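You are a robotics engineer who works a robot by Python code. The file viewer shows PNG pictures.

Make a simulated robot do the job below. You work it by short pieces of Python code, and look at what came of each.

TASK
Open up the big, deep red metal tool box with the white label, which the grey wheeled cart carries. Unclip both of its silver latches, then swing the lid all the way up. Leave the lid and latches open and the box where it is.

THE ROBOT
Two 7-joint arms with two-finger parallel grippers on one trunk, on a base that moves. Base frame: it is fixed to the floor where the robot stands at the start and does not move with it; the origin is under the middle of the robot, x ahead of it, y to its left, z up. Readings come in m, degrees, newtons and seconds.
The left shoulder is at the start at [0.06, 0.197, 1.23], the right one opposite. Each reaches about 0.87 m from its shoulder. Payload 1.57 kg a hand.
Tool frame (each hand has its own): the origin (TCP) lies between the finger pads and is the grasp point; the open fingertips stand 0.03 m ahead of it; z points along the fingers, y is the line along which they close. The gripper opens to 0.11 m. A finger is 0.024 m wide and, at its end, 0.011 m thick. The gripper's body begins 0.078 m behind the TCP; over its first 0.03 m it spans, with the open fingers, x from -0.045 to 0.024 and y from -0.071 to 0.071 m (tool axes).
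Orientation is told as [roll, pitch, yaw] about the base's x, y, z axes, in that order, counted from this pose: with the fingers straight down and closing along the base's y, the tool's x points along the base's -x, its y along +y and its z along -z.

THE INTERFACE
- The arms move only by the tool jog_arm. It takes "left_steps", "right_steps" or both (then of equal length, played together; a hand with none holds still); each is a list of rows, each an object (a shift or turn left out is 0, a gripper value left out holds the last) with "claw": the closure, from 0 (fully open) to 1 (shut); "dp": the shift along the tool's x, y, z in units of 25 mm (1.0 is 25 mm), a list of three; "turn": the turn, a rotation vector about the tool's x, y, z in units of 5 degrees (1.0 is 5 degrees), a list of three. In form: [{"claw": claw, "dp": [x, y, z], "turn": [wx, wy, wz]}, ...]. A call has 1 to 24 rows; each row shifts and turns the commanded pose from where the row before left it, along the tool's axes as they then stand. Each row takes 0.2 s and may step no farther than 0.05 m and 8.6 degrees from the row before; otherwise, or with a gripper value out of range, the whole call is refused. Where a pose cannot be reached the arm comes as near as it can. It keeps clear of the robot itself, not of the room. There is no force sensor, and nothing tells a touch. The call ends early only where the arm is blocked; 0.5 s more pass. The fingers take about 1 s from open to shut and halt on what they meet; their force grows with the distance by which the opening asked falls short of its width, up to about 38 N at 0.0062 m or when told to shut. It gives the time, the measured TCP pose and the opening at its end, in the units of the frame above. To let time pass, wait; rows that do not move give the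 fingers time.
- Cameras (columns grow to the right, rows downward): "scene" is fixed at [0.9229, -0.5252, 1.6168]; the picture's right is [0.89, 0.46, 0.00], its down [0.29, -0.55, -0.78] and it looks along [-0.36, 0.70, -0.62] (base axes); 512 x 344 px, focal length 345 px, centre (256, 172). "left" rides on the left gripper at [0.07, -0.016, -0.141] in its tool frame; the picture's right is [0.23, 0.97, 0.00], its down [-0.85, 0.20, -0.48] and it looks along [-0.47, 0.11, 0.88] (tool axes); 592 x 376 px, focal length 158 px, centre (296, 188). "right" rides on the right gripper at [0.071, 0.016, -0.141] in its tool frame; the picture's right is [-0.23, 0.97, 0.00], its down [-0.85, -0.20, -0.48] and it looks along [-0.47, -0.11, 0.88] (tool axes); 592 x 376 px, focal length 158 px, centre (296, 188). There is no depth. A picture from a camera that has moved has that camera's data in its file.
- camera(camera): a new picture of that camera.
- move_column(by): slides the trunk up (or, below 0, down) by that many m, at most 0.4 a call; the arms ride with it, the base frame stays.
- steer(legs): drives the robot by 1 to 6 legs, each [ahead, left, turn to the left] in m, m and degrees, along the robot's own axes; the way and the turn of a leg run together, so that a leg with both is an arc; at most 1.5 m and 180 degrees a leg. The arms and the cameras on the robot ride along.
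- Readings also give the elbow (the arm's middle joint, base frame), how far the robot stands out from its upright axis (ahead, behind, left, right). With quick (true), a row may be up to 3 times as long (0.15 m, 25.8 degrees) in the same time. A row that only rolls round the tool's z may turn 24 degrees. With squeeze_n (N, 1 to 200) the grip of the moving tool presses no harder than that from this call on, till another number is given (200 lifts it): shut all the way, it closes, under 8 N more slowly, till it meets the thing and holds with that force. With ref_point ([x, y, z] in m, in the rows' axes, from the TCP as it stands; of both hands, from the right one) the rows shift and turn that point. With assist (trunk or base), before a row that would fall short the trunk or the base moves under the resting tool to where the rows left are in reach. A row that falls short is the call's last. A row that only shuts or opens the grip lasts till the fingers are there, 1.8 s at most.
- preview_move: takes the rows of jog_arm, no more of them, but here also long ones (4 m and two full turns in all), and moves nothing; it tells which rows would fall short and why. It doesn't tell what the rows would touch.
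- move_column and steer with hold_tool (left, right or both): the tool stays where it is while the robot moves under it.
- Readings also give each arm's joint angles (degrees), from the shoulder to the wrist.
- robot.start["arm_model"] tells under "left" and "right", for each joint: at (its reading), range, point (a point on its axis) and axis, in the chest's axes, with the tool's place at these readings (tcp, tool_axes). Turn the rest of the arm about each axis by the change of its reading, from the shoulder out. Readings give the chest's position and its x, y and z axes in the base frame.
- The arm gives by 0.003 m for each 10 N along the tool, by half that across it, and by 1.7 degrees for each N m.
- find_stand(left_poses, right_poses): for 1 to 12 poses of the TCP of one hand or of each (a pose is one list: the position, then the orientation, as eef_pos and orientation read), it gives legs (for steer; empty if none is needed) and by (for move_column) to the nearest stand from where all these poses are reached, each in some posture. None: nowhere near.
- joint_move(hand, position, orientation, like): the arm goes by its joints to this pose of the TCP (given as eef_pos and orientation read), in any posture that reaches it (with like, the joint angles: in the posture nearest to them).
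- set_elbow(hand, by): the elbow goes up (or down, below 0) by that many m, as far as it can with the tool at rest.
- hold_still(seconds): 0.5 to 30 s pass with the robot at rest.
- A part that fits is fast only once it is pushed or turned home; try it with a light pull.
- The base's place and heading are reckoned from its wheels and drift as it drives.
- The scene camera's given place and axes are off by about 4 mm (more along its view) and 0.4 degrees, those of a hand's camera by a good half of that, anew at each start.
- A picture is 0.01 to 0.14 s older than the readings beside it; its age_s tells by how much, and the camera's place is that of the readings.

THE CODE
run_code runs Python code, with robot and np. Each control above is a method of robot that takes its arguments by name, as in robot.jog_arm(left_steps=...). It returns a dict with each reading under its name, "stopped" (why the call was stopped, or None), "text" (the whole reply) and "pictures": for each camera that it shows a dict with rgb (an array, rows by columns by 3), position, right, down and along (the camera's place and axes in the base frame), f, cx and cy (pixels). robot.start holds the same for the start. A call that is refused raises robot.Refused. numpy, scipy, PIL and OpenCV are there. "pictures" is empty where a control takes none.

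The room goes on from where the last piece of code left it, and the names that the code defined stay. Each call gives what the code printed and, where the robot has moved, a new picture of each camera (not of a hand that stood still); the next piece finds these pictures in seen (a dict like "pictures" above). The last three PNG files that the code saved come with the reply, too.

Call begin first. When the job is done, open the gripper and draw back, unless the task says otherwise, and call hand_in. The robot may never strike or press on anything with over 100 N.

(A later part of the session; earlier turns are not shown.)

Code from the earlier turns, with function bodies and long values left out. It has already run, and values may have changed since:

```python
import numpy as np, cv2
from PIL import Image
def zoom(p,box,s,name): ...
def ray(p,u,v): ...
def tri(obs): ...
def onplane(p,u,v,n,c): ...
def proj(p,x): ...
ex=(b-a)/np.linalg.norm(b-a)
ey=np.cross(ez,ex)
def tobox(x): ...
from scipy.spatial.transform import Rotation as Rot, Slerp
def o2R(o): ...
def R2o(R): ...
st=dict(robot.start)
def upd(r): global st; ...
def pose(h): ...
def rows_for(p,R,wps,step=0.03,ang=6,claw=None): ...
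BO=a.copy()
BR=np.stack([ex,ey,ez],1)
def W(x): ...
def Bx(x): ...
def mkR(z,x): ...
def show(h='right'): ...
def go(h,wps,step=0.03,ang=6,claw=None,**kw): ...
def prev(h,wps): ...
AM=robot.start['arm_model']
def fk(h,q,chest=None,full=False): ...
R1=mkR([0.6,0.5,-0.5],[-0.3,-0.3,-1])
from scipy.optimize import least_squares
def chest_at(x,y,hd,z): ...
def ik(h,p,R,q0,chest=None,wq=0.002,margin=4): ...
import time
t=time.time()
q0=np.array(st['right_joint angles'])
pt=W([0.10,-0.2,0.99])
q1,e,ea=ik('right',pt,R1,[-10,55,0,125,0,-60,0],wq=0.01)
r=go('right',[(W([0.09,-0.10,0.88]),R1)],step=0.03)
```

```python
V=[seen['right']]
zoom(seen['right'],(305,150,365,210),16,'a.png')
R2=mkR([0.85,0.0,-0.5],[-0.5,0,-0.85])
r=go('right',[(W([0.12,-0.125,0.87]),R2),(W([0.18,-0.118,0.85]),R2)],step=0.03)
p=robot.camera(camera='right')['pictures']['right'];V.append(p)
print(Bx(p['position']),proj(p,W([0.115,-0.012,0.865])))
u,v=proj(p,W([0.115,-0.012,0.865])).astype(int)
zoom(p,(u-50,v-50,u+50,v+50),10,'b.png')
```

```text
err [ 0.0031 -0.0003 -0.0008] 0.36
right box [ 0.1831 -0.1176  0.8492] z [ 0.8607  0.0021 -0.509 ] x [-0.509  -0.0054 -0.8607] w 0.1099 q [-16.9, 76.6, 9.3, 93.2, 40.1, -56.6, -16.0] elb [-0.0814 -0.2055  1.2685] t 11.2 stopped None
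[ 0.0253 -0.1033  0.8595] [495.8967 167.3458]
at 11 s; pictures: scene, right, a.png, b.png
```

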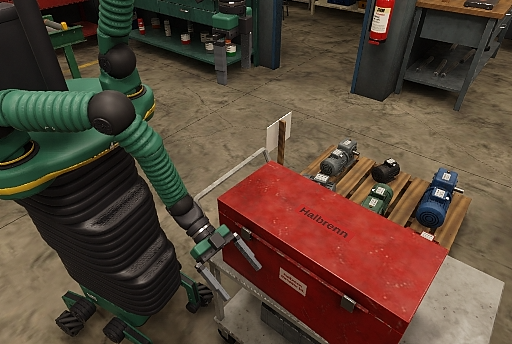

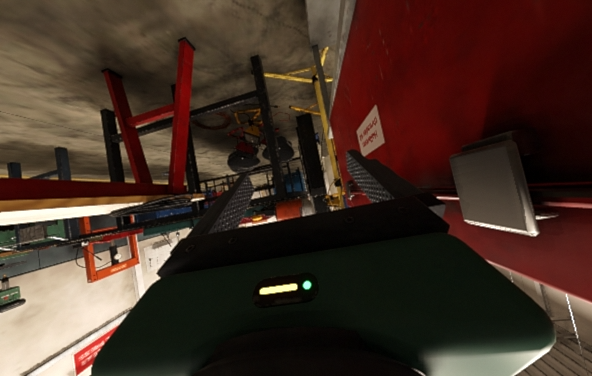

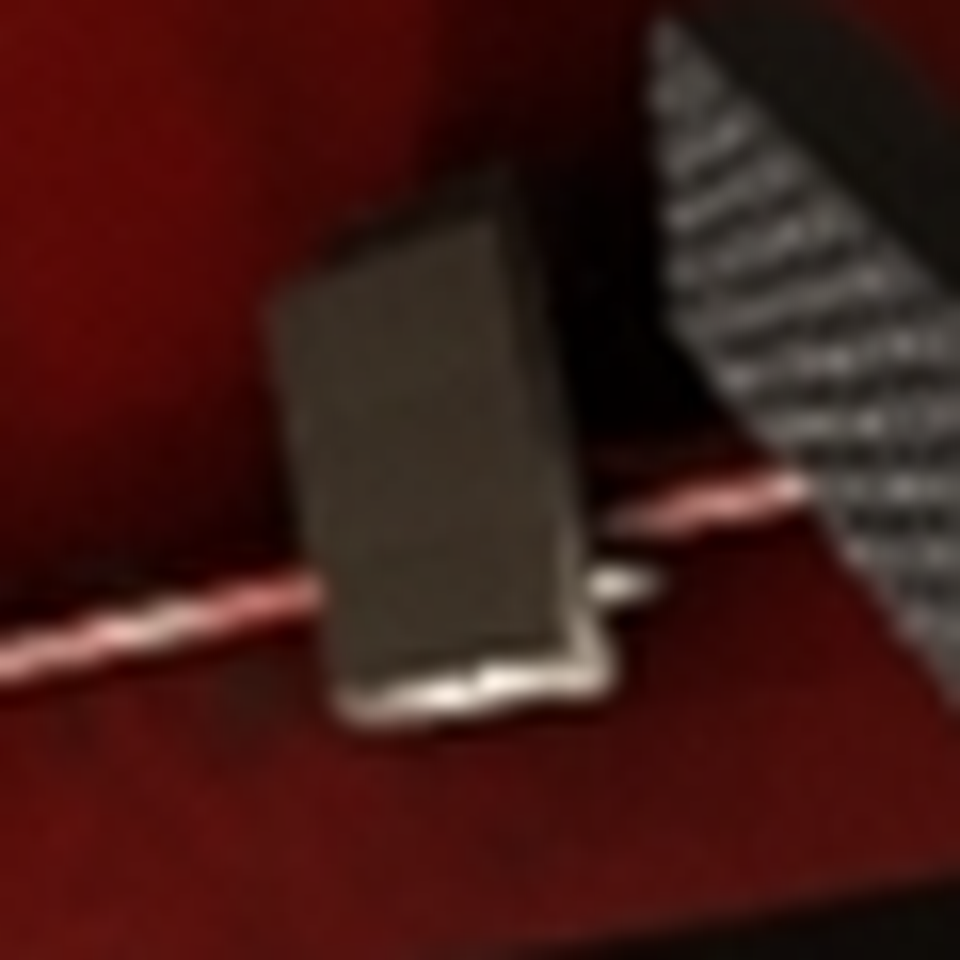

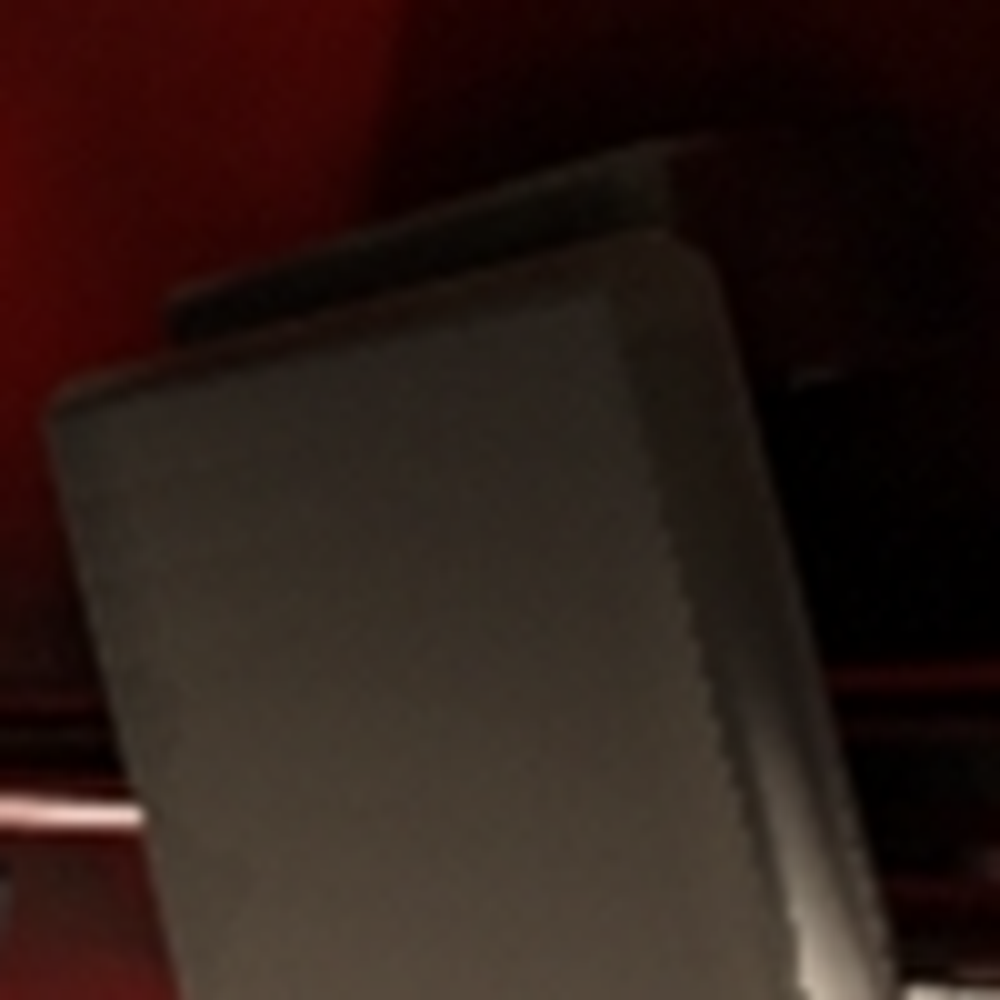

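```python
def vview(p,target,fov,name=None,size=900,gamma=0.55,up=(0,0,1),marks=()):
    o=np.array(p['position']);al=np.array(target)-o;al/=np.linalg.norm(al)
    rt=np.cross(al,up);rt/=np.linalg.norm(rt);dn=np.cross(al,rt)
    f=size/2/np.tan(np.radians(fov/2))
    uu,vv=np.meshgrid(np.arange(size)+.5-size/2,np.arange(size)+.5-size/2)
    D=al+uu[...,None]*rt/f+vv[...,None]*dn/f
    z=D@p['along'];mx=(p['cx']+p['f']*(D@p['right'])/z-.5).astype('f4');my=(p['cy']+p['f']*(D@p['down'])/z-.5).astype('f4')
    im=cv2.remap(p['rgb'],mx,my,cv2.INTER_CUBIC)
    im=(255*(im/255.)**gamma).astype('u1')
    q=dict(position=o,along=al,right=rt,down=dn,f=f,cx=size/2,cy=size/2,rgb=im)
    im2=im.copy()
    for m in marks:
        u,v=proj(q,m);cv2.circle(im2,(int(u),int(v)),3,(0,255,255),-1)
    if name: Image.fromarray(im2).save(name)
    return q
ims=[robot.camera(camera='right')['pictures']['right'] for i in range(4)]
pm=dict(ims[0]);pm['rgb']=np.mean([i['rgb'] for i in ims],0).round().astype('u1')
V[1]=pm
q1_=vview(pm,W([0.11,-0.012,0.868]),36,'a.png',gamma=0.45)
q0_=vview(V[0],W([0.11,-0.012,0.868]),24,'b.png',gamma=0.5)
```

```text
at 11 s; pictures: a.png, b.png
```

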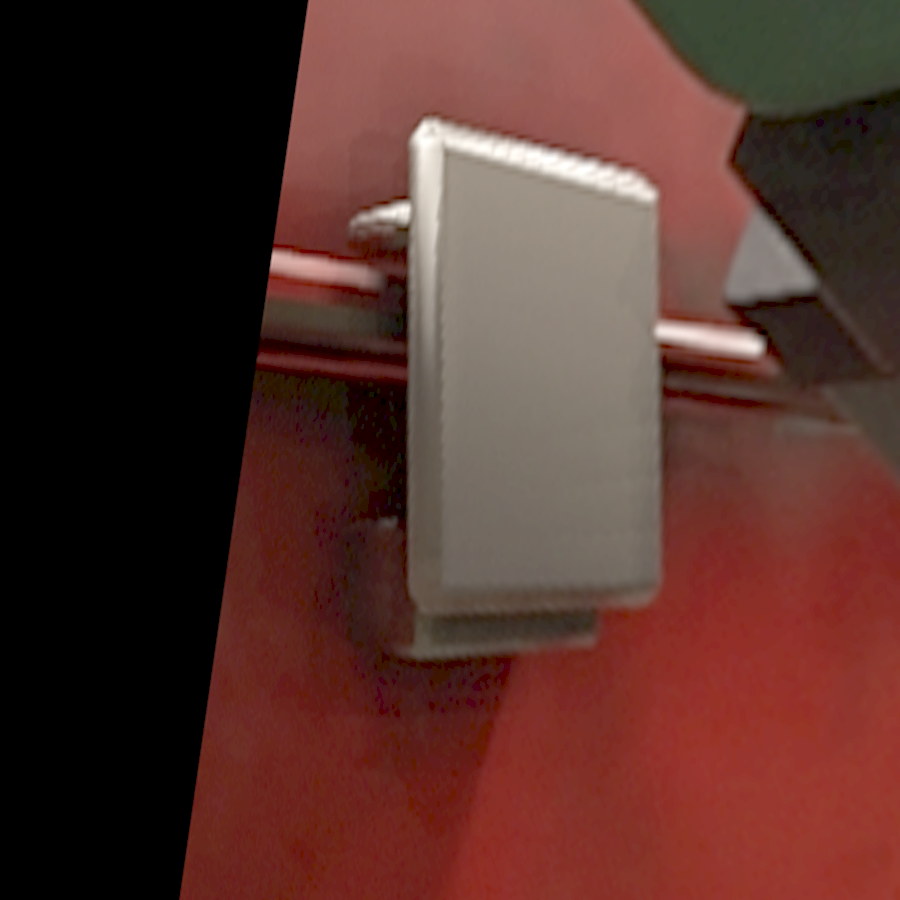

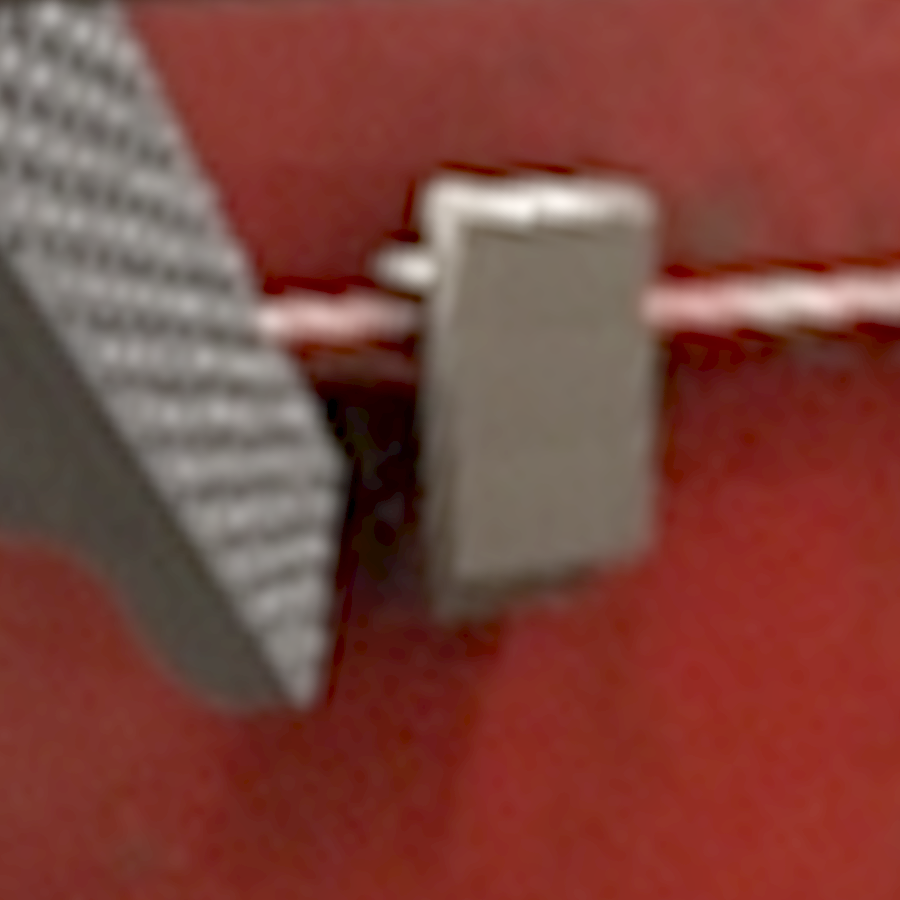

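```python
R3=mkR([0.85,0.0,-0.5],[0,1,0])
r=go('right',[(W([0.12,-0.14,0.83]),R2),(W([0.10,-0.14,0.80]),R3),(W([0.095,-0.098,0.79]),R3)],step=0.03,ang=8)
def snap(c='right',n=3):
    ims=[robot.camera(camera=c)['pictures'][c] for i in range(n)]
    pm=dict(ims[-1]);pm['rgb']=np.mean([i['rgb'] for i in ims],0).round().astype('u1');return pm
p=snap();V.append(p);print(Bx(p['position']))
q2_=vview(p,W([0.11,-0.012,0.868]),36,'a.png',gamma=0.45)
```

```text
err [-0.0016  0.0002 -0.0006] 0.47
right box [ 0.0934 -0.0982  0.7894] z [ 0.8598 -0.0051 -0.5105] x [0.0069 1.     0.0017] w 0.1099 q [-2.8, 95.7, 34.8, 94.1, 26.6, -81.6, 59.7] elb [-0.0541 -0.2661  1.1695] t 15.3 stopped None
[-0.0181 -0.0269  0.8743]
at 15 s; pictures: scene, right, a.png
```

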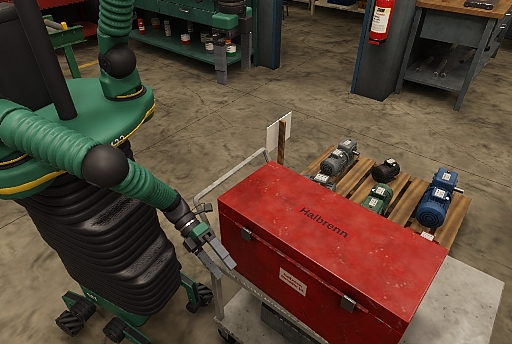

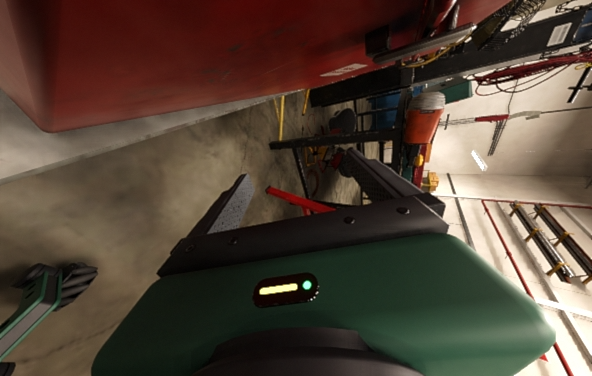

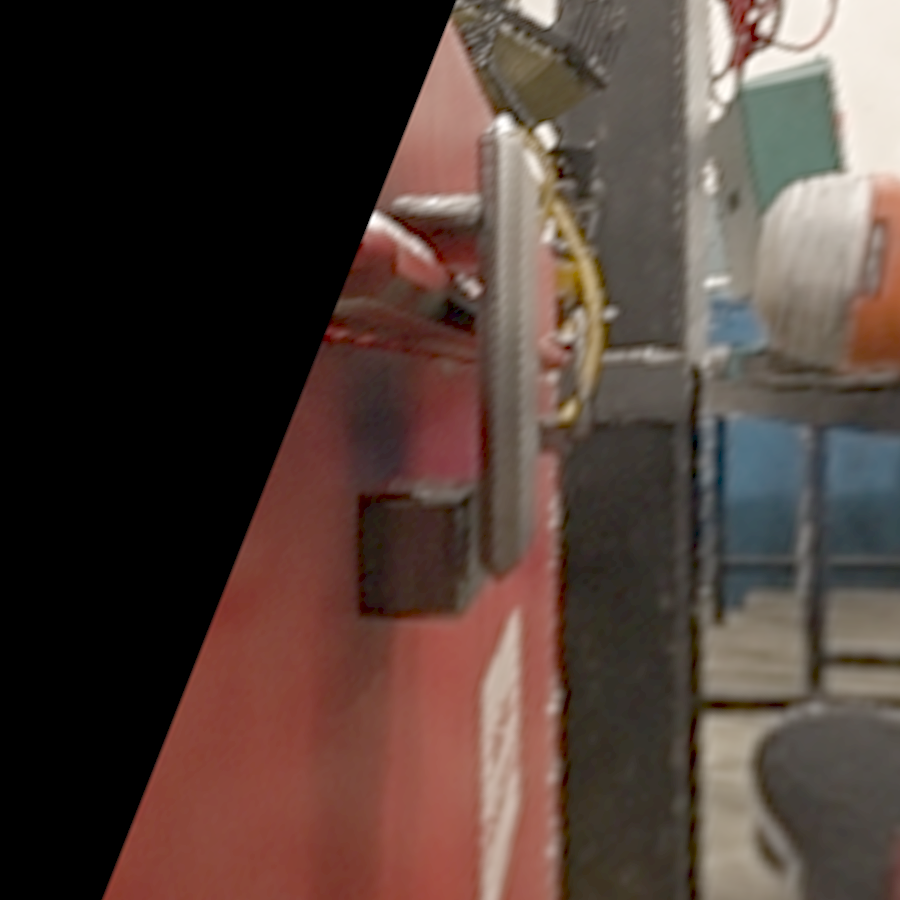

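```python
for nm,o in dict(top=[(q2_,500,118),(q1_,428,118),(q0_,438,178)],bot=[(q2_,500,577),(q1_,425,612)],blk=[(q2_,465,612),(q1_,415,657)],blkback=[(q2_,360,493),(q1_,345,522)],tongue=[(q2_,392,205),(q1_,350,228)]).items():
    x,e=tri(o);print(nm,Bx(x),e)
x,e=tri([(q2_,500,118),(q1_,428,118)]);yb=Bx(x)[1];print(Bx(x))
for uv in [(440,140),(657,190),(660,600),(440,610)]:
    print(Bx(onplane(q1_,*uv,ey,ey@BO+yb-0.002)))
# box front plane from other features
vview(V[2],W([0.3,0,0.72]),100,'a.png',gamma=0.6)
```

```text
top [ 0.1039 -0.0167  0.8971] [0.0005, 0.0012, 0.0008]
bot [ 0.1027 -0.0171  0.8555] [0.0016, 0.0016]
blk [ 0.1046 -0.0139  0.8518] [0.0019, 0.0019]
blkback [ 0.1043 -0.0043  0.8629] [0.0014, 0.0014]
tongue [ 0.1019 -0.0077  0.8887] [0.001, 0.001]
[ 0.1028 -0.017   0.8965]
[ 0.1023 -0.019   0.8934]
[ 0.1312 -0.019   0.8942]
[ 0.131  -0.019   0.8542]
[ 0.1024 -0.019   0.8541]
at 15 s; pictures: a.png
```

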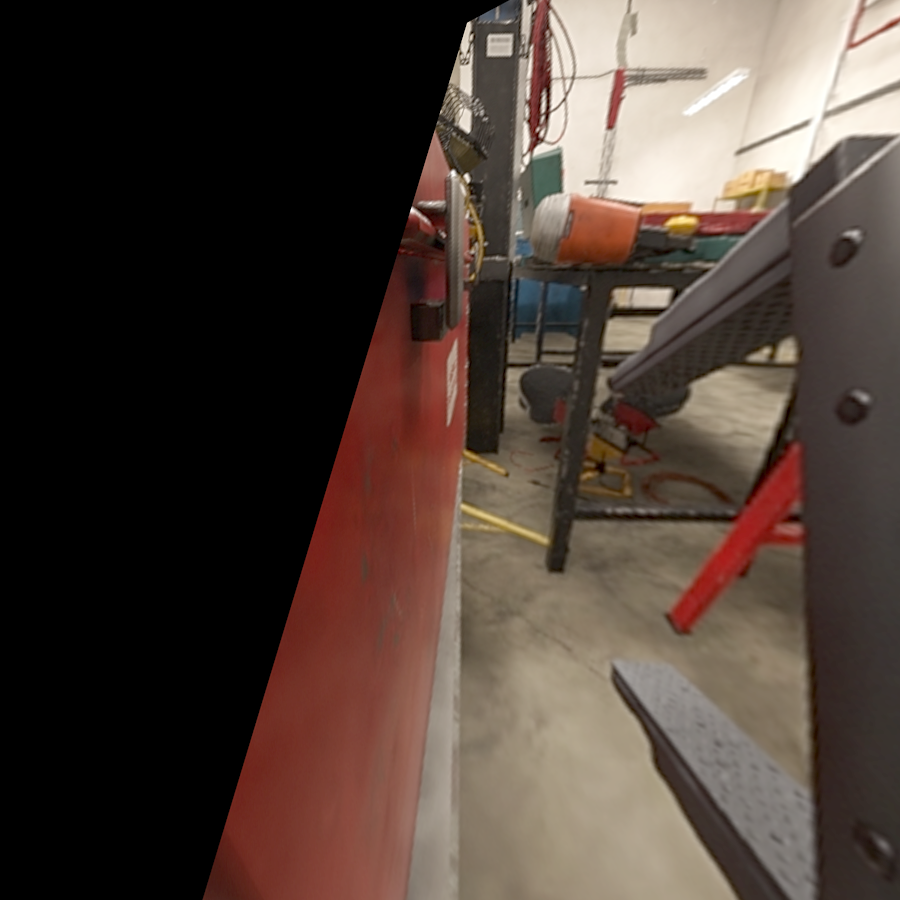

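```python
def Rl(th):
    t=np.radians(th);return mkR([0,np.sin(t),-np.cos(t)],[0,-np.cos(t),-np.sin(t)])
def rotx(deg): return Rot.from_rotvec(ex*np.radians(deg)).as_matrix()
def tcp_for_tip(tip,R): return np.array(tip)-0.03*R[:,2]
cp,cR=np.array(st['chest position']),np.array(st['chest axes']).T
for dz in (0,-0.12,-0.2):
    q=[-20,50,0,80,0,50,0];print('dz',dz)
    for th in (25,40,60,80,100):
        R=Rl(th);tip=W([0.117,-0.016,0.857])+rotx(th-40)@np.array([0,0,0.028])
        q,e,ea=ik('right',tcp_for_tip(tip,R),R,q,chest=(cp+[0,0,dz],cR),wq=0.01)
        _,_,pts,_=fk('right',q,(cp+[0,0,dz],cR),True)
        print(th,q.round(0),round(e,4),round(ea,1),'elb',Bx(pts[3]),'wr',Bx(pts[5]))
# fingertip projection check
p=V[0];pp,RR=pose('right');p=V[2]
im=cv2.resize(p['rgb'],None,fx=5,fy=5,interpolation=cv2.INTER_CUBIC)
for sx in(-1,1):
  for y in(-0.055,0.055,-0.066,0.066):
    u,v=proj(p,pp+RR@np.array([sx*0.012,y,0.03]));cv2.circle(im,(int(u*5),int(v*5)),3,(0,255,255),-1)
Image.fromarray(im[130*5:240*5,200*5:420*5]).save('a.png')
```

```text
dz 0
25 [  5.  68.  32.  76. -12.  31. -61.] 0.0 0.0 elb [-0.0509 -0.307   1.3197] wr [ 0.1169 -0.1241  1.1315]
40 [ 22.  76.  46.  83. -12.  24. -75.] 0.0 0.0 elb [-0.0357 -0.39    1.2793] wr [ 0.1169 -0.1915  1.0941]
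60 [ 39.  97.  61.  81. -13.  27. -97.] 0.0 0.0 elb [-0.054  -0.4724  1.1732] wr [ 0.1169 -0.262   1.0198]
80 [  44.  118.   72.   67.   -9.   44. -117.] 0.0 0.0 elb [-0.0958 -0.4768  1.0726] wr [ 0.1169 -0.3029  0.9258]
100 [  26.  132.   86.   30.    3.   76. -132.] 0.0 0.0 elb [-0.1122 -0.3854  1.0204] wr [ 0.1169 -0.3091  0.8236]
dz -0.12
25 [  5.  52.  31.  79.  -3.  41. -61.] 0.0 0.0 elb [-0.0854 -0.3116  1.2762] wr [ 0.1169 -0.1241  1.1315]
40 [ 22.  58.  46.  88.   1.  31. -76.] 0.0 0.0 elb [-0.0662 -0.3871  1.2529] wr [ 0.1169 -0.1915  1.0941]
60 [ 40.  78.  61.  92.   2.  27. -94.] 0.0 0.0 elb [-0.0557 -0.4803  1.1597] wr [ 0.1169 -0.262   1.0198]
80 [  49.  100.   70.   86.    2.   35. -112.] 0.0 0.0 elb [-0.077  -0.5175  1.0414] wr [ 0.1169 -0.3029  0.9258]
100 [  47.  120.   76.   71.    6.   53. -126.] 0.0 0.0 elb [-0.1039 -0.4894  0.9491] wr [ 0.1169 -0.3091  0.8236]
dz -0.2
25 [  3.  44.  28.  76.   3.  51. -62.] 0.0 0.0 elb [-0.1133 -0.3081  1.2321] wr [ 0.1169 -0.1241  1.1315]
40 [ 20.  46.  42.  87.  13.  39. -78.] 0.0 0.0 elb [-0.0997 -0.3728  1.2253] wr [ 0.1169 -0.1915  1.0941]
60 [ 39.  63.  59.  94.  18.  32. -98.] 0.0 0.0 elb [-0.0745 -0.4666  1.1558] wr [ 0.1169 -0.262   1.0198]
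80 [  49.   85.   68.   93.   19.   34. -115.] 0.0 0.0 elb [-0.0713 -0.5224  1.0417] wr [ 0.1169 -0.3029  0.9258]
100 [  50.  106.   72.   84.   21.   47. -128.] 0.0 0.0 elb [-0.0858 -0.5181  0.9342] wr [ 0.1169 -0.3091  0.8236]
at 15 s; pictures: a.png
```

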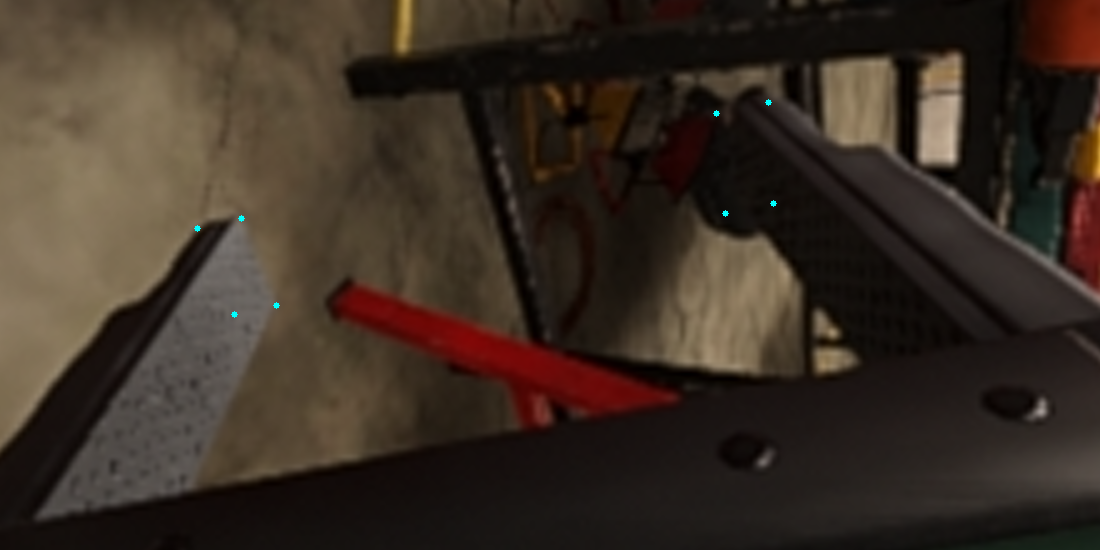

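```python
r=go('right',[(W([0.11,-0.19,0.82]),R3),(W([0.14,-0.24,1.05]),R3)],step=0.04)
r=upd(robot.move_column(by=-0.12));show();print(r['text'])
def jpath(h,p,R,like,wq=0.01):
    q0=np.array(st[h+'_joint angles']);q1,e,ea=ik(h,p,R,like,wq=wq);print(q1.round(0),e,ea)
    for s in np.linspace(0,1,9):
        pp,RR,pts,_=fk(h,q0+(q1-q0)*s,full=True);print(Bx(pp+0.03*RR[:,2]),'wr',Bx(pts[5]),'el',Bx(pts[3]))
    return q1
Rg=Rl(38);tip0=W([0.117,-0.016,0.885])
ppre=tcp_for_tip(tip0,Rg)-0.10*Rg[:,2]
q1=jpath('right',ppre,Rg,[20,45,42,88,0,40,-75])
```

```text
err [-0.0014 -0.0022 -0.0003] 0.23
right box [ 0.1392 -0.2425  1.0497] z [ 0.8616  0.0033 -0.5075] x [-0.0018  1.      0.0035] w 0.1099 q [26.3, 42.5, 40.8, 134.4, 33.1, -61.7, 58.0] elb [-0.115  -0.3966  1.442 ] t 17.5 stopped None
right box [ 0.1399 -0.2416  0.9296] z [ 0.8625  0.0033 -0.506 ] x [-0.0018  1.      0.0035] w 0.1099 q [26.5, 42.6, 41.0, 134.4, 33.1, -61.9, 57.8] elb [-0.1141 -0.401   1.3192] t 19.6 stopped None
time: 19.6
left_eef_pos: [0.4782, 0.2046, 1.1689]
left_orientation: [0.0, 0.1, 0.0]
left_width: 0.1099
left_joint angles: [1.0, 12.9, 0.0, 81.9, 0.0, 85.1, -1.0]
left_elbow: [0.1648, 0.1998, 1.4043]
right_eef_pos: [0.5608, -0.1854, 0.9296]
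right_orientation: [59.6, 0.2, -103.4]
right_width: 0.1099
right_joint angles: [26.5, 42.6, 41.0, 134.4, 33.1, -61.9, 57.8]
right_elbow: [0.2766, -0.2811, 1.3192]
trunk travel left (down, up): [-0.605, 0.385]
robot x, y, heading: [-0.0011, -0.0001, 0.0]
stands out: [0.621, 0.33, 0.3, 0.346]
chest position: [0.0014, -0.0004, 1.1092]
chest axes: [[1.0, 0.0, -0.0019], [0.0, 1.0, 0.0001], [0.0019, -0.0001, 1.0]]
[ 30.  46.  47.  92.   7.  42. -78.] 1.1059886315465103e-06 0.0005406225528802884
[ 0.1635 -0.2436  0.9166] wr [-0.0723 -0.2442  1.0543] el [-0.1157 -0.3999  1.3205]
[ 0.1751 -0.1972  0.9078] wr [-0.0454 -0.2383  1.0634] el [-0.1148 -0.4018  1.3193]
[ 0.1803 -0.1544  0.906 ] wr [-0.0191 -0.2339  1.0746] el [-0.1139 -0.4036  1.318 ]
[ 0.1795 -0.1178  0.9097] wr [ 0.0065 -0.2312  1.0879] el [-0.113  -0.4055  1.3167]
[ 0.1732 -0.0894  0.9172] wr [ 0.0312 -0.2303  1.103 ] el [-0.1121 -0.4074  1.3154]
[ 0.1626 -0.0707  0.9272] wr [ 0.0548 -0.2313  1.1199] el [-0.1113 -0.4093  1.3141]
[ 0.1489 -0.0625  0.9385] wr [ 0.077  -0.2341  1.1383] el [-0.1105 -0.4112  1.3128]
[ 0.1334 -0.0649  0.9507] wr [ 0.0978 -0.2389  1.158 ] el [-0.1097 -0.4132  1.3115]
[ 0.117  -0.0776  0.9638] wr [ 0.1169 -0.2457  1.1789] el [-0.109  -0.4152  1.3102]
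at 20 s; pictures: scene, right, left
```

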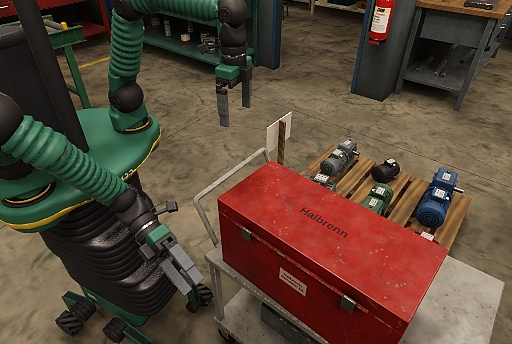

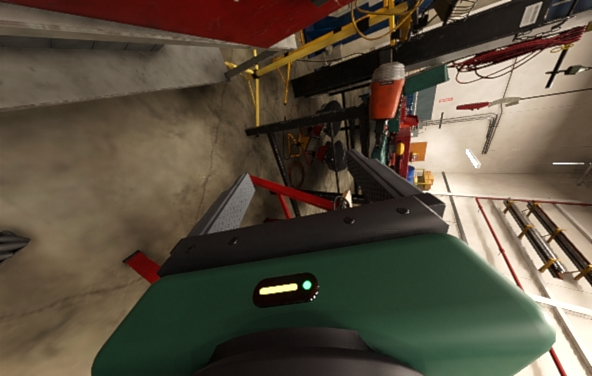

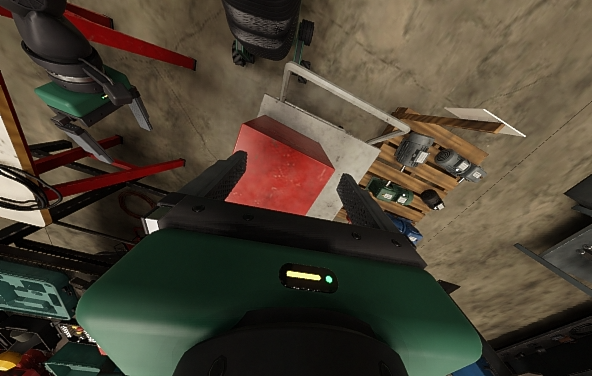

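```python
def grip(h,c,n=1,**kw):
    r=upd(robot.jog_arm(**{h+'_steps':[{'claw':c}]+[{}]*(n-1)},**kw));print('width',st[h+'_width'],r['stopped']);return r
grip('right',0.52)
pt=ppre+BR@np.array([0,-0.07,0.04])
q1=jpath('right',pt,Rg,[30,45,47,92,7,40,-78])
r=upd(robot.joint_move(hand='right',position=pt.tolist(),orientation=R2o(Rg).tolist(),like=q1.tolist()));show()
r=go('right',[(ppre,Rg),(tcp_for_tip(tip0,Rg)-0.045*Rg[:,2],Rg)],step=0.02)
p=snap();V.append(p)
lat=[W([x,-0.019,z]) for x in(0.102,0.132) for z in (0.855,0.896)]
q3_=vview(p,W([0.117,-0.016,0.885]),40,'a.png',gamma=0.6,marks=lat)
```

```text
width 0.0528 None
[ 42.  40.  50.  93.  10.  50. -84.] 1.2621554865416044e-06 0.00034371244896475305
[ 0.1631 -0.2428  0.9159] wr [-0.0723 -0.2437  1.0542] el [-0.1154 -0.3995  1.3204]
[ 0.1759 -0.2046  0.9091] wr [-0.0434 -0.2438  1.0669] el [-0.1178 -0.4062  1.322 ]
[ 0.183  -0.1702  0.9106] wr [-0.0152 -0.2465  1.0822] el [-0.1204 -0.4128  1.3236]
[ 0.184  -0.1423  0.9186] wr [ 0.0118 -0.2518  1.1   ] el [-0.1232 -0.4192  1.3252]
[ 0.1792 -0.1227  0.9312] wr [ 0.0373 -0.2597  1.12  ] el [-0.1263 -0.4255  1.3268]
[ 0.1693 -0.1131  0.9469] wr [ 0.0609 -0.2701  1.1422] el [-0.1295 -0.4317  1.3283]
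[ 0.1551 -0.1141  0.9645] wr [ 0.0823 -0.283   1.1662] el [-0.1329 -0.4378  1.3299]
[ 0.1374 -0.1257  0.9835] wr [ 0.101  -0.2983  1.1919] el [-0.1365 -0.4436  1.3315]
[ 0.117  -0.1476  1.0038] wr [ 0.1169 -0.3157  1.2189] el [-0.1402 -0.4493  1.333 ]
right box [ 0.1179 -0.1667  1.028 ] z [ 0.0009  0.6157 -0.788 ] x [ 0.0055 -0.788  -0.6157] w 0.0528 q [43.1, 40.1, 52.1, 93.9, 8.5, 49.7, -83.1] elb [-0.1431 -0.4535  1.3333] t 23.3 stopped None
err [-0.0003  0.0002 -0.0022] 0.39
right box [ 0.1166 -0.0621  0.9419] z [ 0.0001  0.6157 -0.788 ] x [-0.0068 -0.788  -0.6157] w 0.0528 q [24.9, 50.9, 45.4, 91.0, 4.3, 35.4, -75.7] elb [-0.09   -0.4014  1.2846] t 25.4 stopped None
at 25 s; pictures: scene, right, a.png
```

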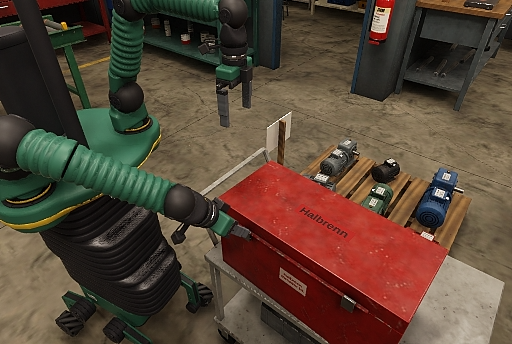

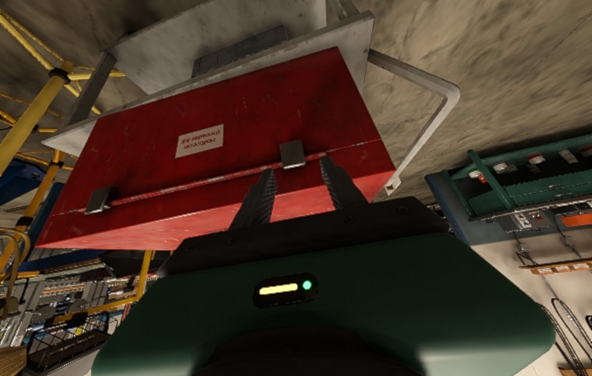

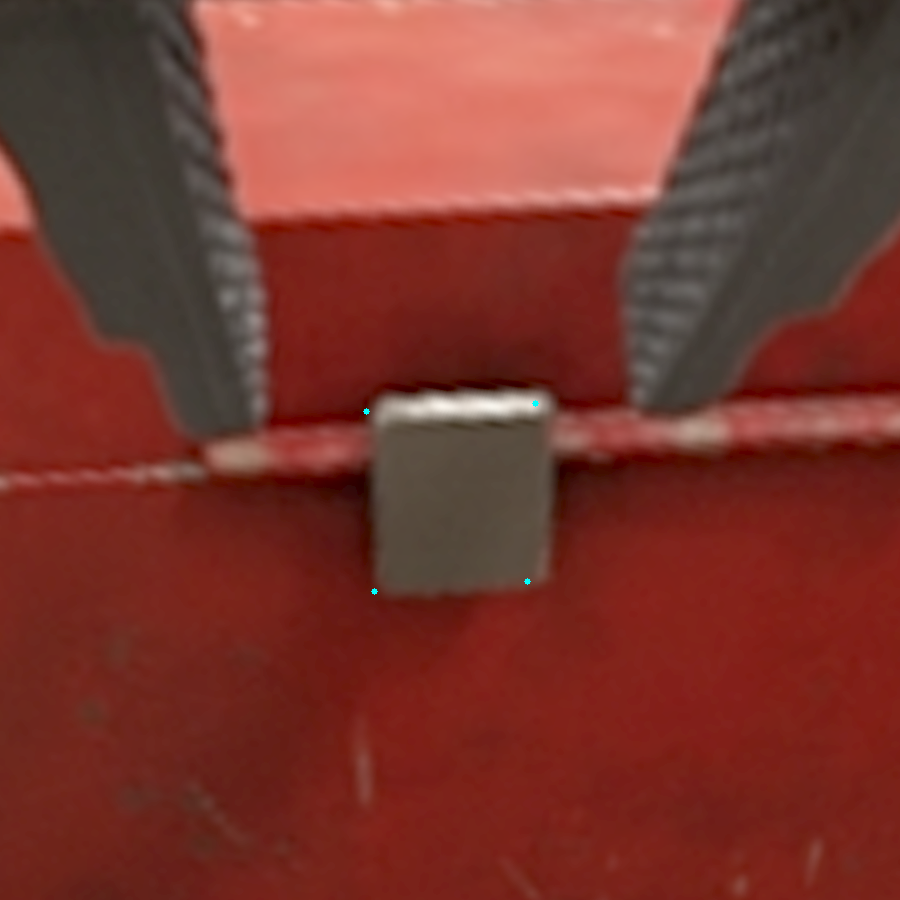

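```python
def tipmarks(h='right'):
    pp,RR=pose(h);w=st[h+'_width']/2
    return [pp+RR@np.array([sx*0.012,sy*w,0.03]) for sx in(-1,1) for sy in(-1,1)]
print([proj(q3_,m).round(0) for m in tipmarks()])
for uv in [(374,405),(555,398),(376,597),(550,584)]: print(Bx(onplane(q3_,*uv,ey,ey@BO-0.018)))
qa=vview(p,W([0.445,-0.016,0.875]),40,'a.png',gamma=0.6,marks=[W([x,-0.019,z]) for x in(0.43,0.46) for z in (0.855,0.896)]+[W([0.571,0,0.925])])
qb=vview(p,W([0.02,0.0,0.875]),50,'b.png',gamma=0.6,marks=[W([0,0,0.925]),W([0,0,0.875])])
```

```text
[array([629., 289.]), array([285., 302.]), array([648., 436.]), array([290., 452.])]
[ 0.1034 -0.018   0.8967]
[ 0.1356 -0.018   0.8963]
[ 0.1023 -0.018   0.8526]
[ 0.1367 -0.018   0.8532]
at 25 s; pictures: a.png, b.png
```

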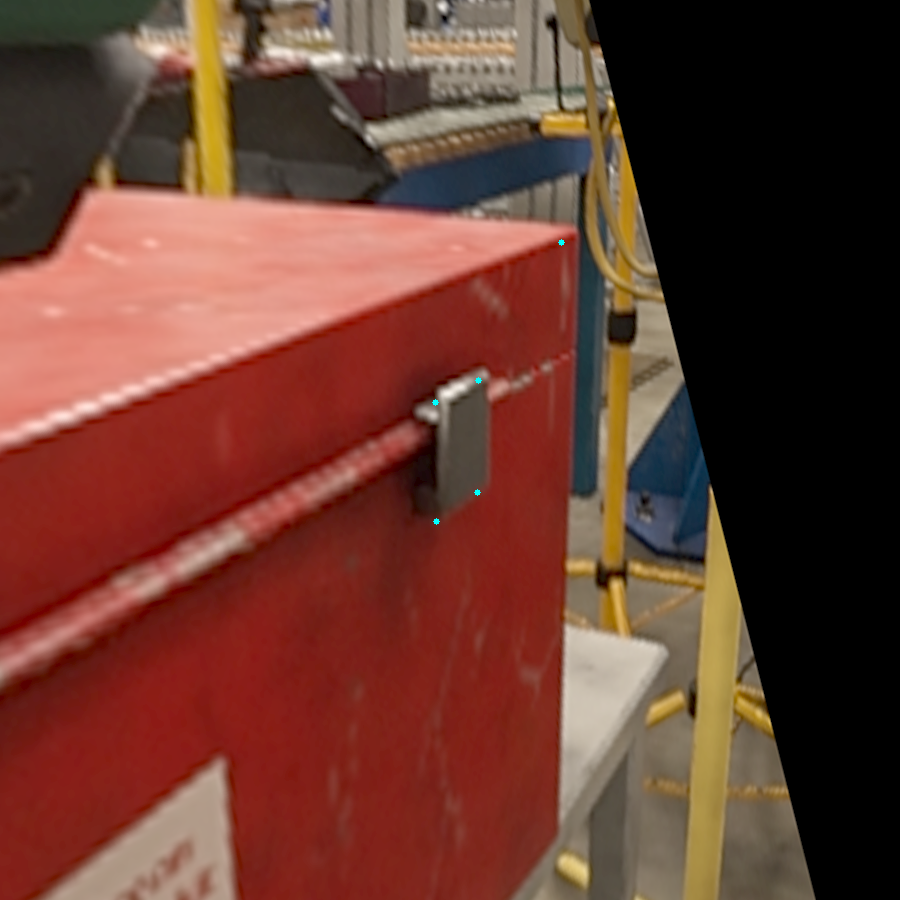

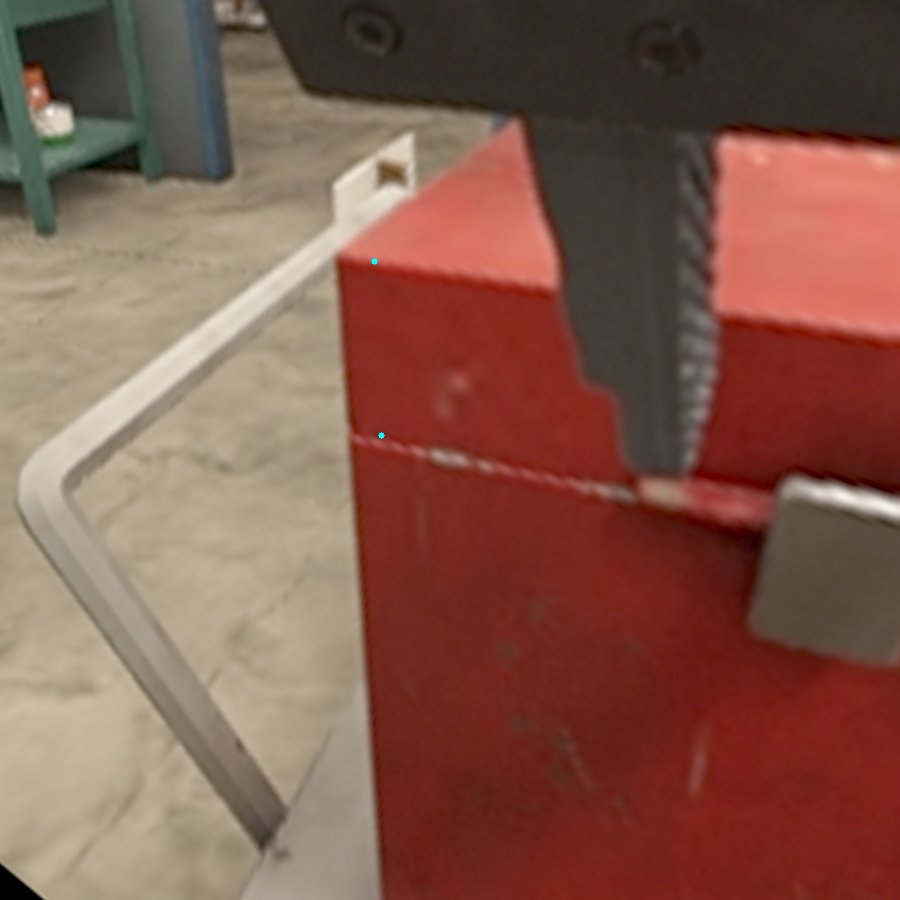

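```python
tip0=W([0.1205,-0.0170,0.8850])
pg=tcp_for_tip(tip0,Rg)
r=go('right',[(pg-0.015*Rg[:,2],Rg)],step=0.012)
r=go('right',[(pg,Rg)],step=0.005)
pp,RR=pose('right');print('tip',Bx(pp+0.03*RR[:,2]))
p=snap();V.append(p)
q4_=vview(p,W([0.12,-0.016,0.885]),40,'a.png',gamma=0.6,marks=tipmarks())
vview(snap('scene'),W([0.12,-0.016,0.885]),9,'b.png',gamma=0.6);
```

```text
err [-0.0001  0.0005  0.0009] 0.26
right box [ 0.1203 -0.0442  0.9214] z [-0.0031  0.617  -0.7869] x [-0.0027 -0.7869 -0.617 ] w 0.0528 q [21.4, 54.3, 43.8, 88.0, 3.3, 34.0, -75.1] elb [-0.0751 -0.3817  1.2682] t 26.7 stopped None
err [ 0.0008  0.001  -0.0004] 0.42
right box [ 0.1211 -0.0343  0.9082] z [ 0.0016  0.6143 -0.7891] x [ 0.0069 -0.7891 -0.6143] w 0.0528 q [19.8, 56.1, 43.1, 87.3, 2.6, 32.3, -75.3] elb [-0.0722 -0.3738  1.2649] t 27.9 stopped None
tip [ 0.1211 -0.0159  0.8845]
at 28 s; pictures: scene, right, a.png, b.png
```

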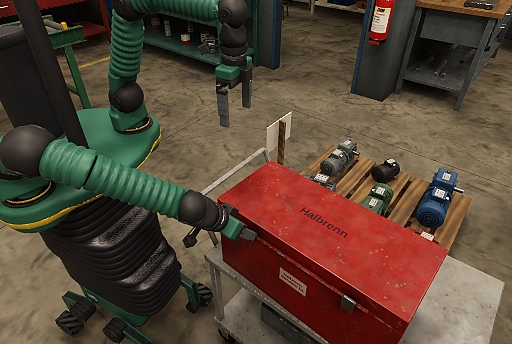

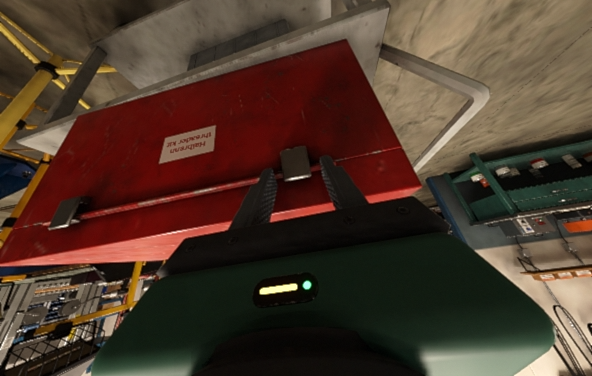

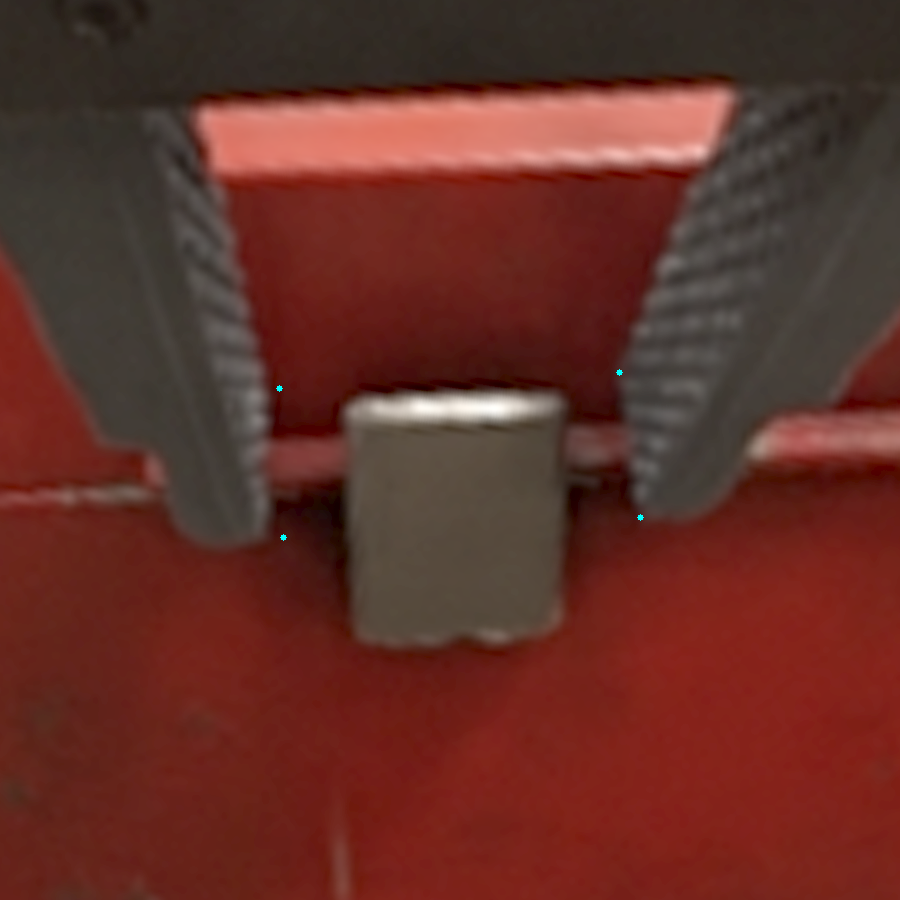

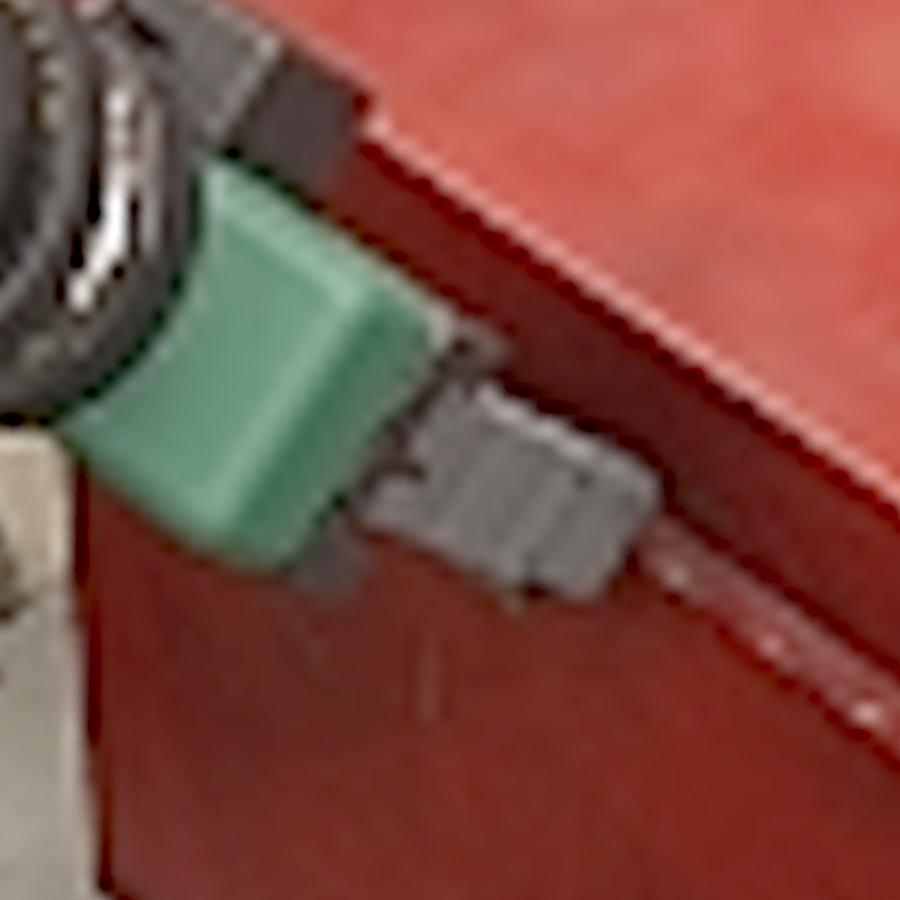

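```python
S0=snap('scene')
r=grip('right',1.0,squeeze_n=20)
r=upd(robot.hold_still(seconds=0.5));show()
pG,RG=pose('right')
def arc(p0,R0_,c,angs,k=1.0,tipd=0.025):
    out=[];g=p0+tipd*R0_[:,2]
    for t in angs:
        R=rotx(k*t)@R0_;gg=c+rotx(t)@(g-c);out.append((gg-tipd*R[:,2],R))
    return out
H1=W([0.12,-0.016,0.857])
if 0.024<st['right_width']<0.036:
    r=go('right',arc(pG,RG,H1,np.arange(2.5,25.1,2.5)))
p=snap()
vview(p,W([0.12,-0.02,0.88]),40,'a.png',gamma=0.6)
vview(snap('scene'),W([0.12,-0.016,0.885]),9,'b.png',gamma=0.6);
```

```text
width 0.032 None
right box [ 0.1212 -0.035   0.9084] z [-0.0015  0.6129 -0.7902] x [ 0.0042 -0.7901 -0.6129] w 0.032 q [19.6, 56.0, 42.9, 87.1, 2.6, 32.6, -75.0] elb [-0.0704 -0.3741  1.2594] t 29.9 stopped None
err [ 0.0005 -0.0011 -0.001 ] 0.47
right box [ 0.1219 -0.0559  0.8946] z [ 0.0058  0.8878 -0.4602] x [ 0.0024 -0.4602 -0.8878] w 0.0319 q [41.7, 79.6, 61.8, 91.9, 5.0, 27.5, -99.5] elb [-0.0575 -0.4872  1.1478] t 32.3 stopped None
at 32 s; pictures: scene, right, a.png, b.png
```

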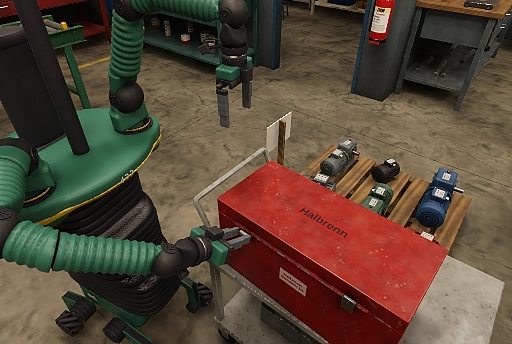

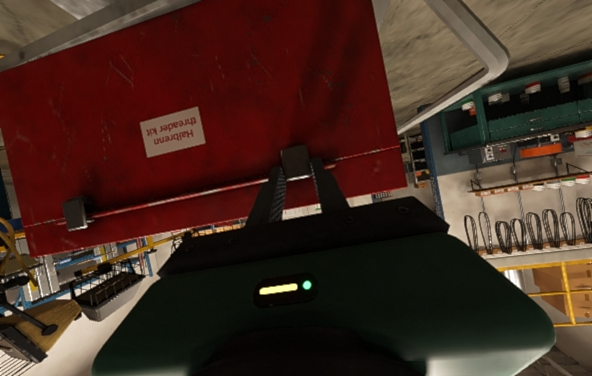

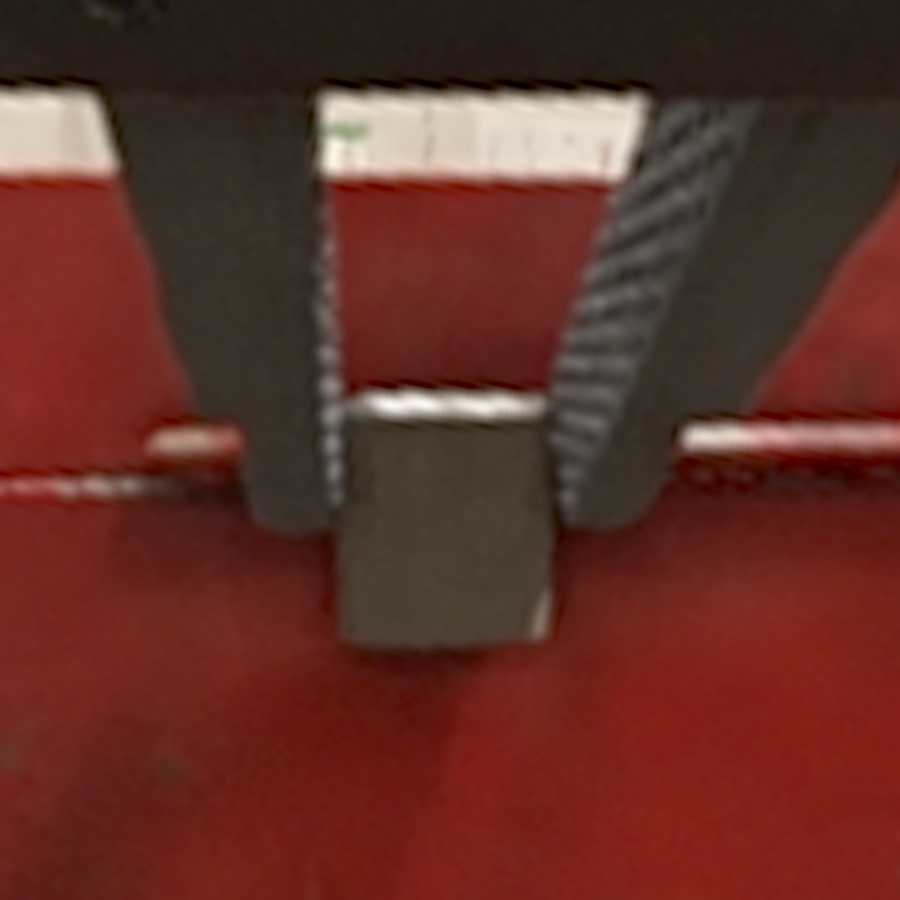

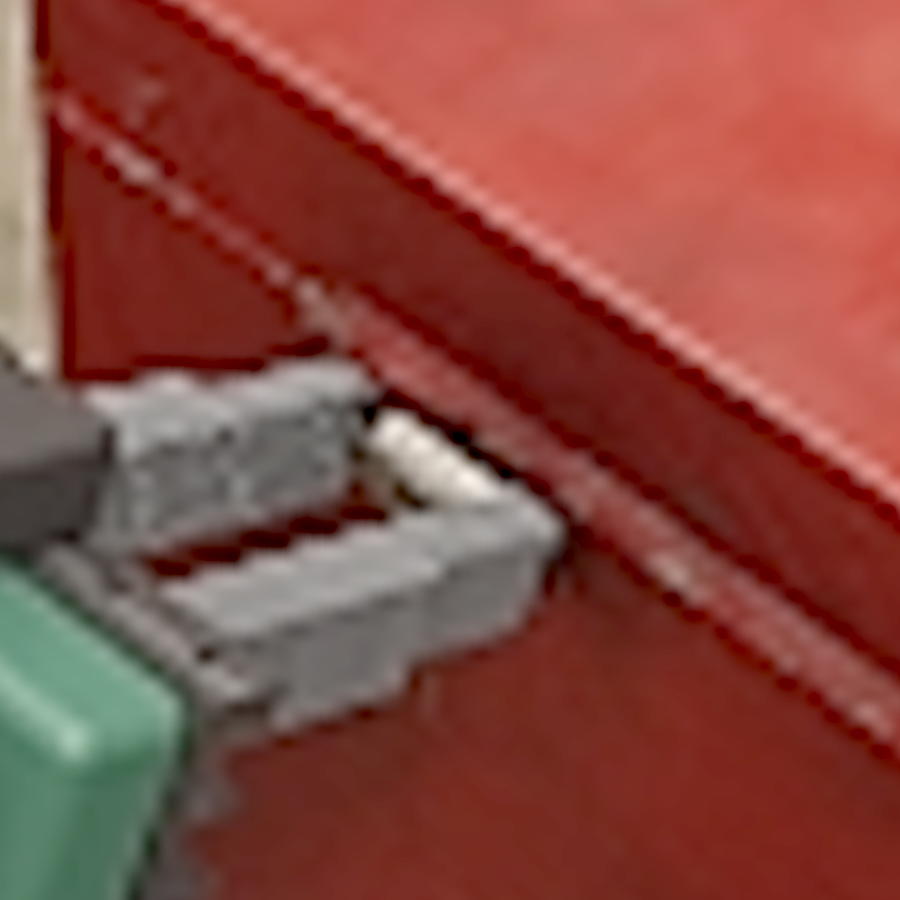

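```python
r=go('right',arc(pG,RG,H1,np.arange(28,60.1,3.2)))
p=snap()
vview(p,W([0.12,-0.03,0.87]),40,'a.png',gamma=0.6)
vview(snap('scene'),W([0.12,-0.016,0.875]),9,'b.png',gamma=0.6);
```

```text
err [-0.0004  0.002   0.0005] 0.22
right box [ 0.1203 -0.0682  0.8668] z [-0.0004  0.9912  0.1321] x [ 0.0053  0.1322 -0.9912] w 0.032 q [47.4, 115.5, 73.5, 73.5, 8.7, 51.1, -126.3] elb [-0.0949 -0.4951  0.9659] t 34.9 stopped None
at 35 s; pictures: scene, right, a.png, b.png
```

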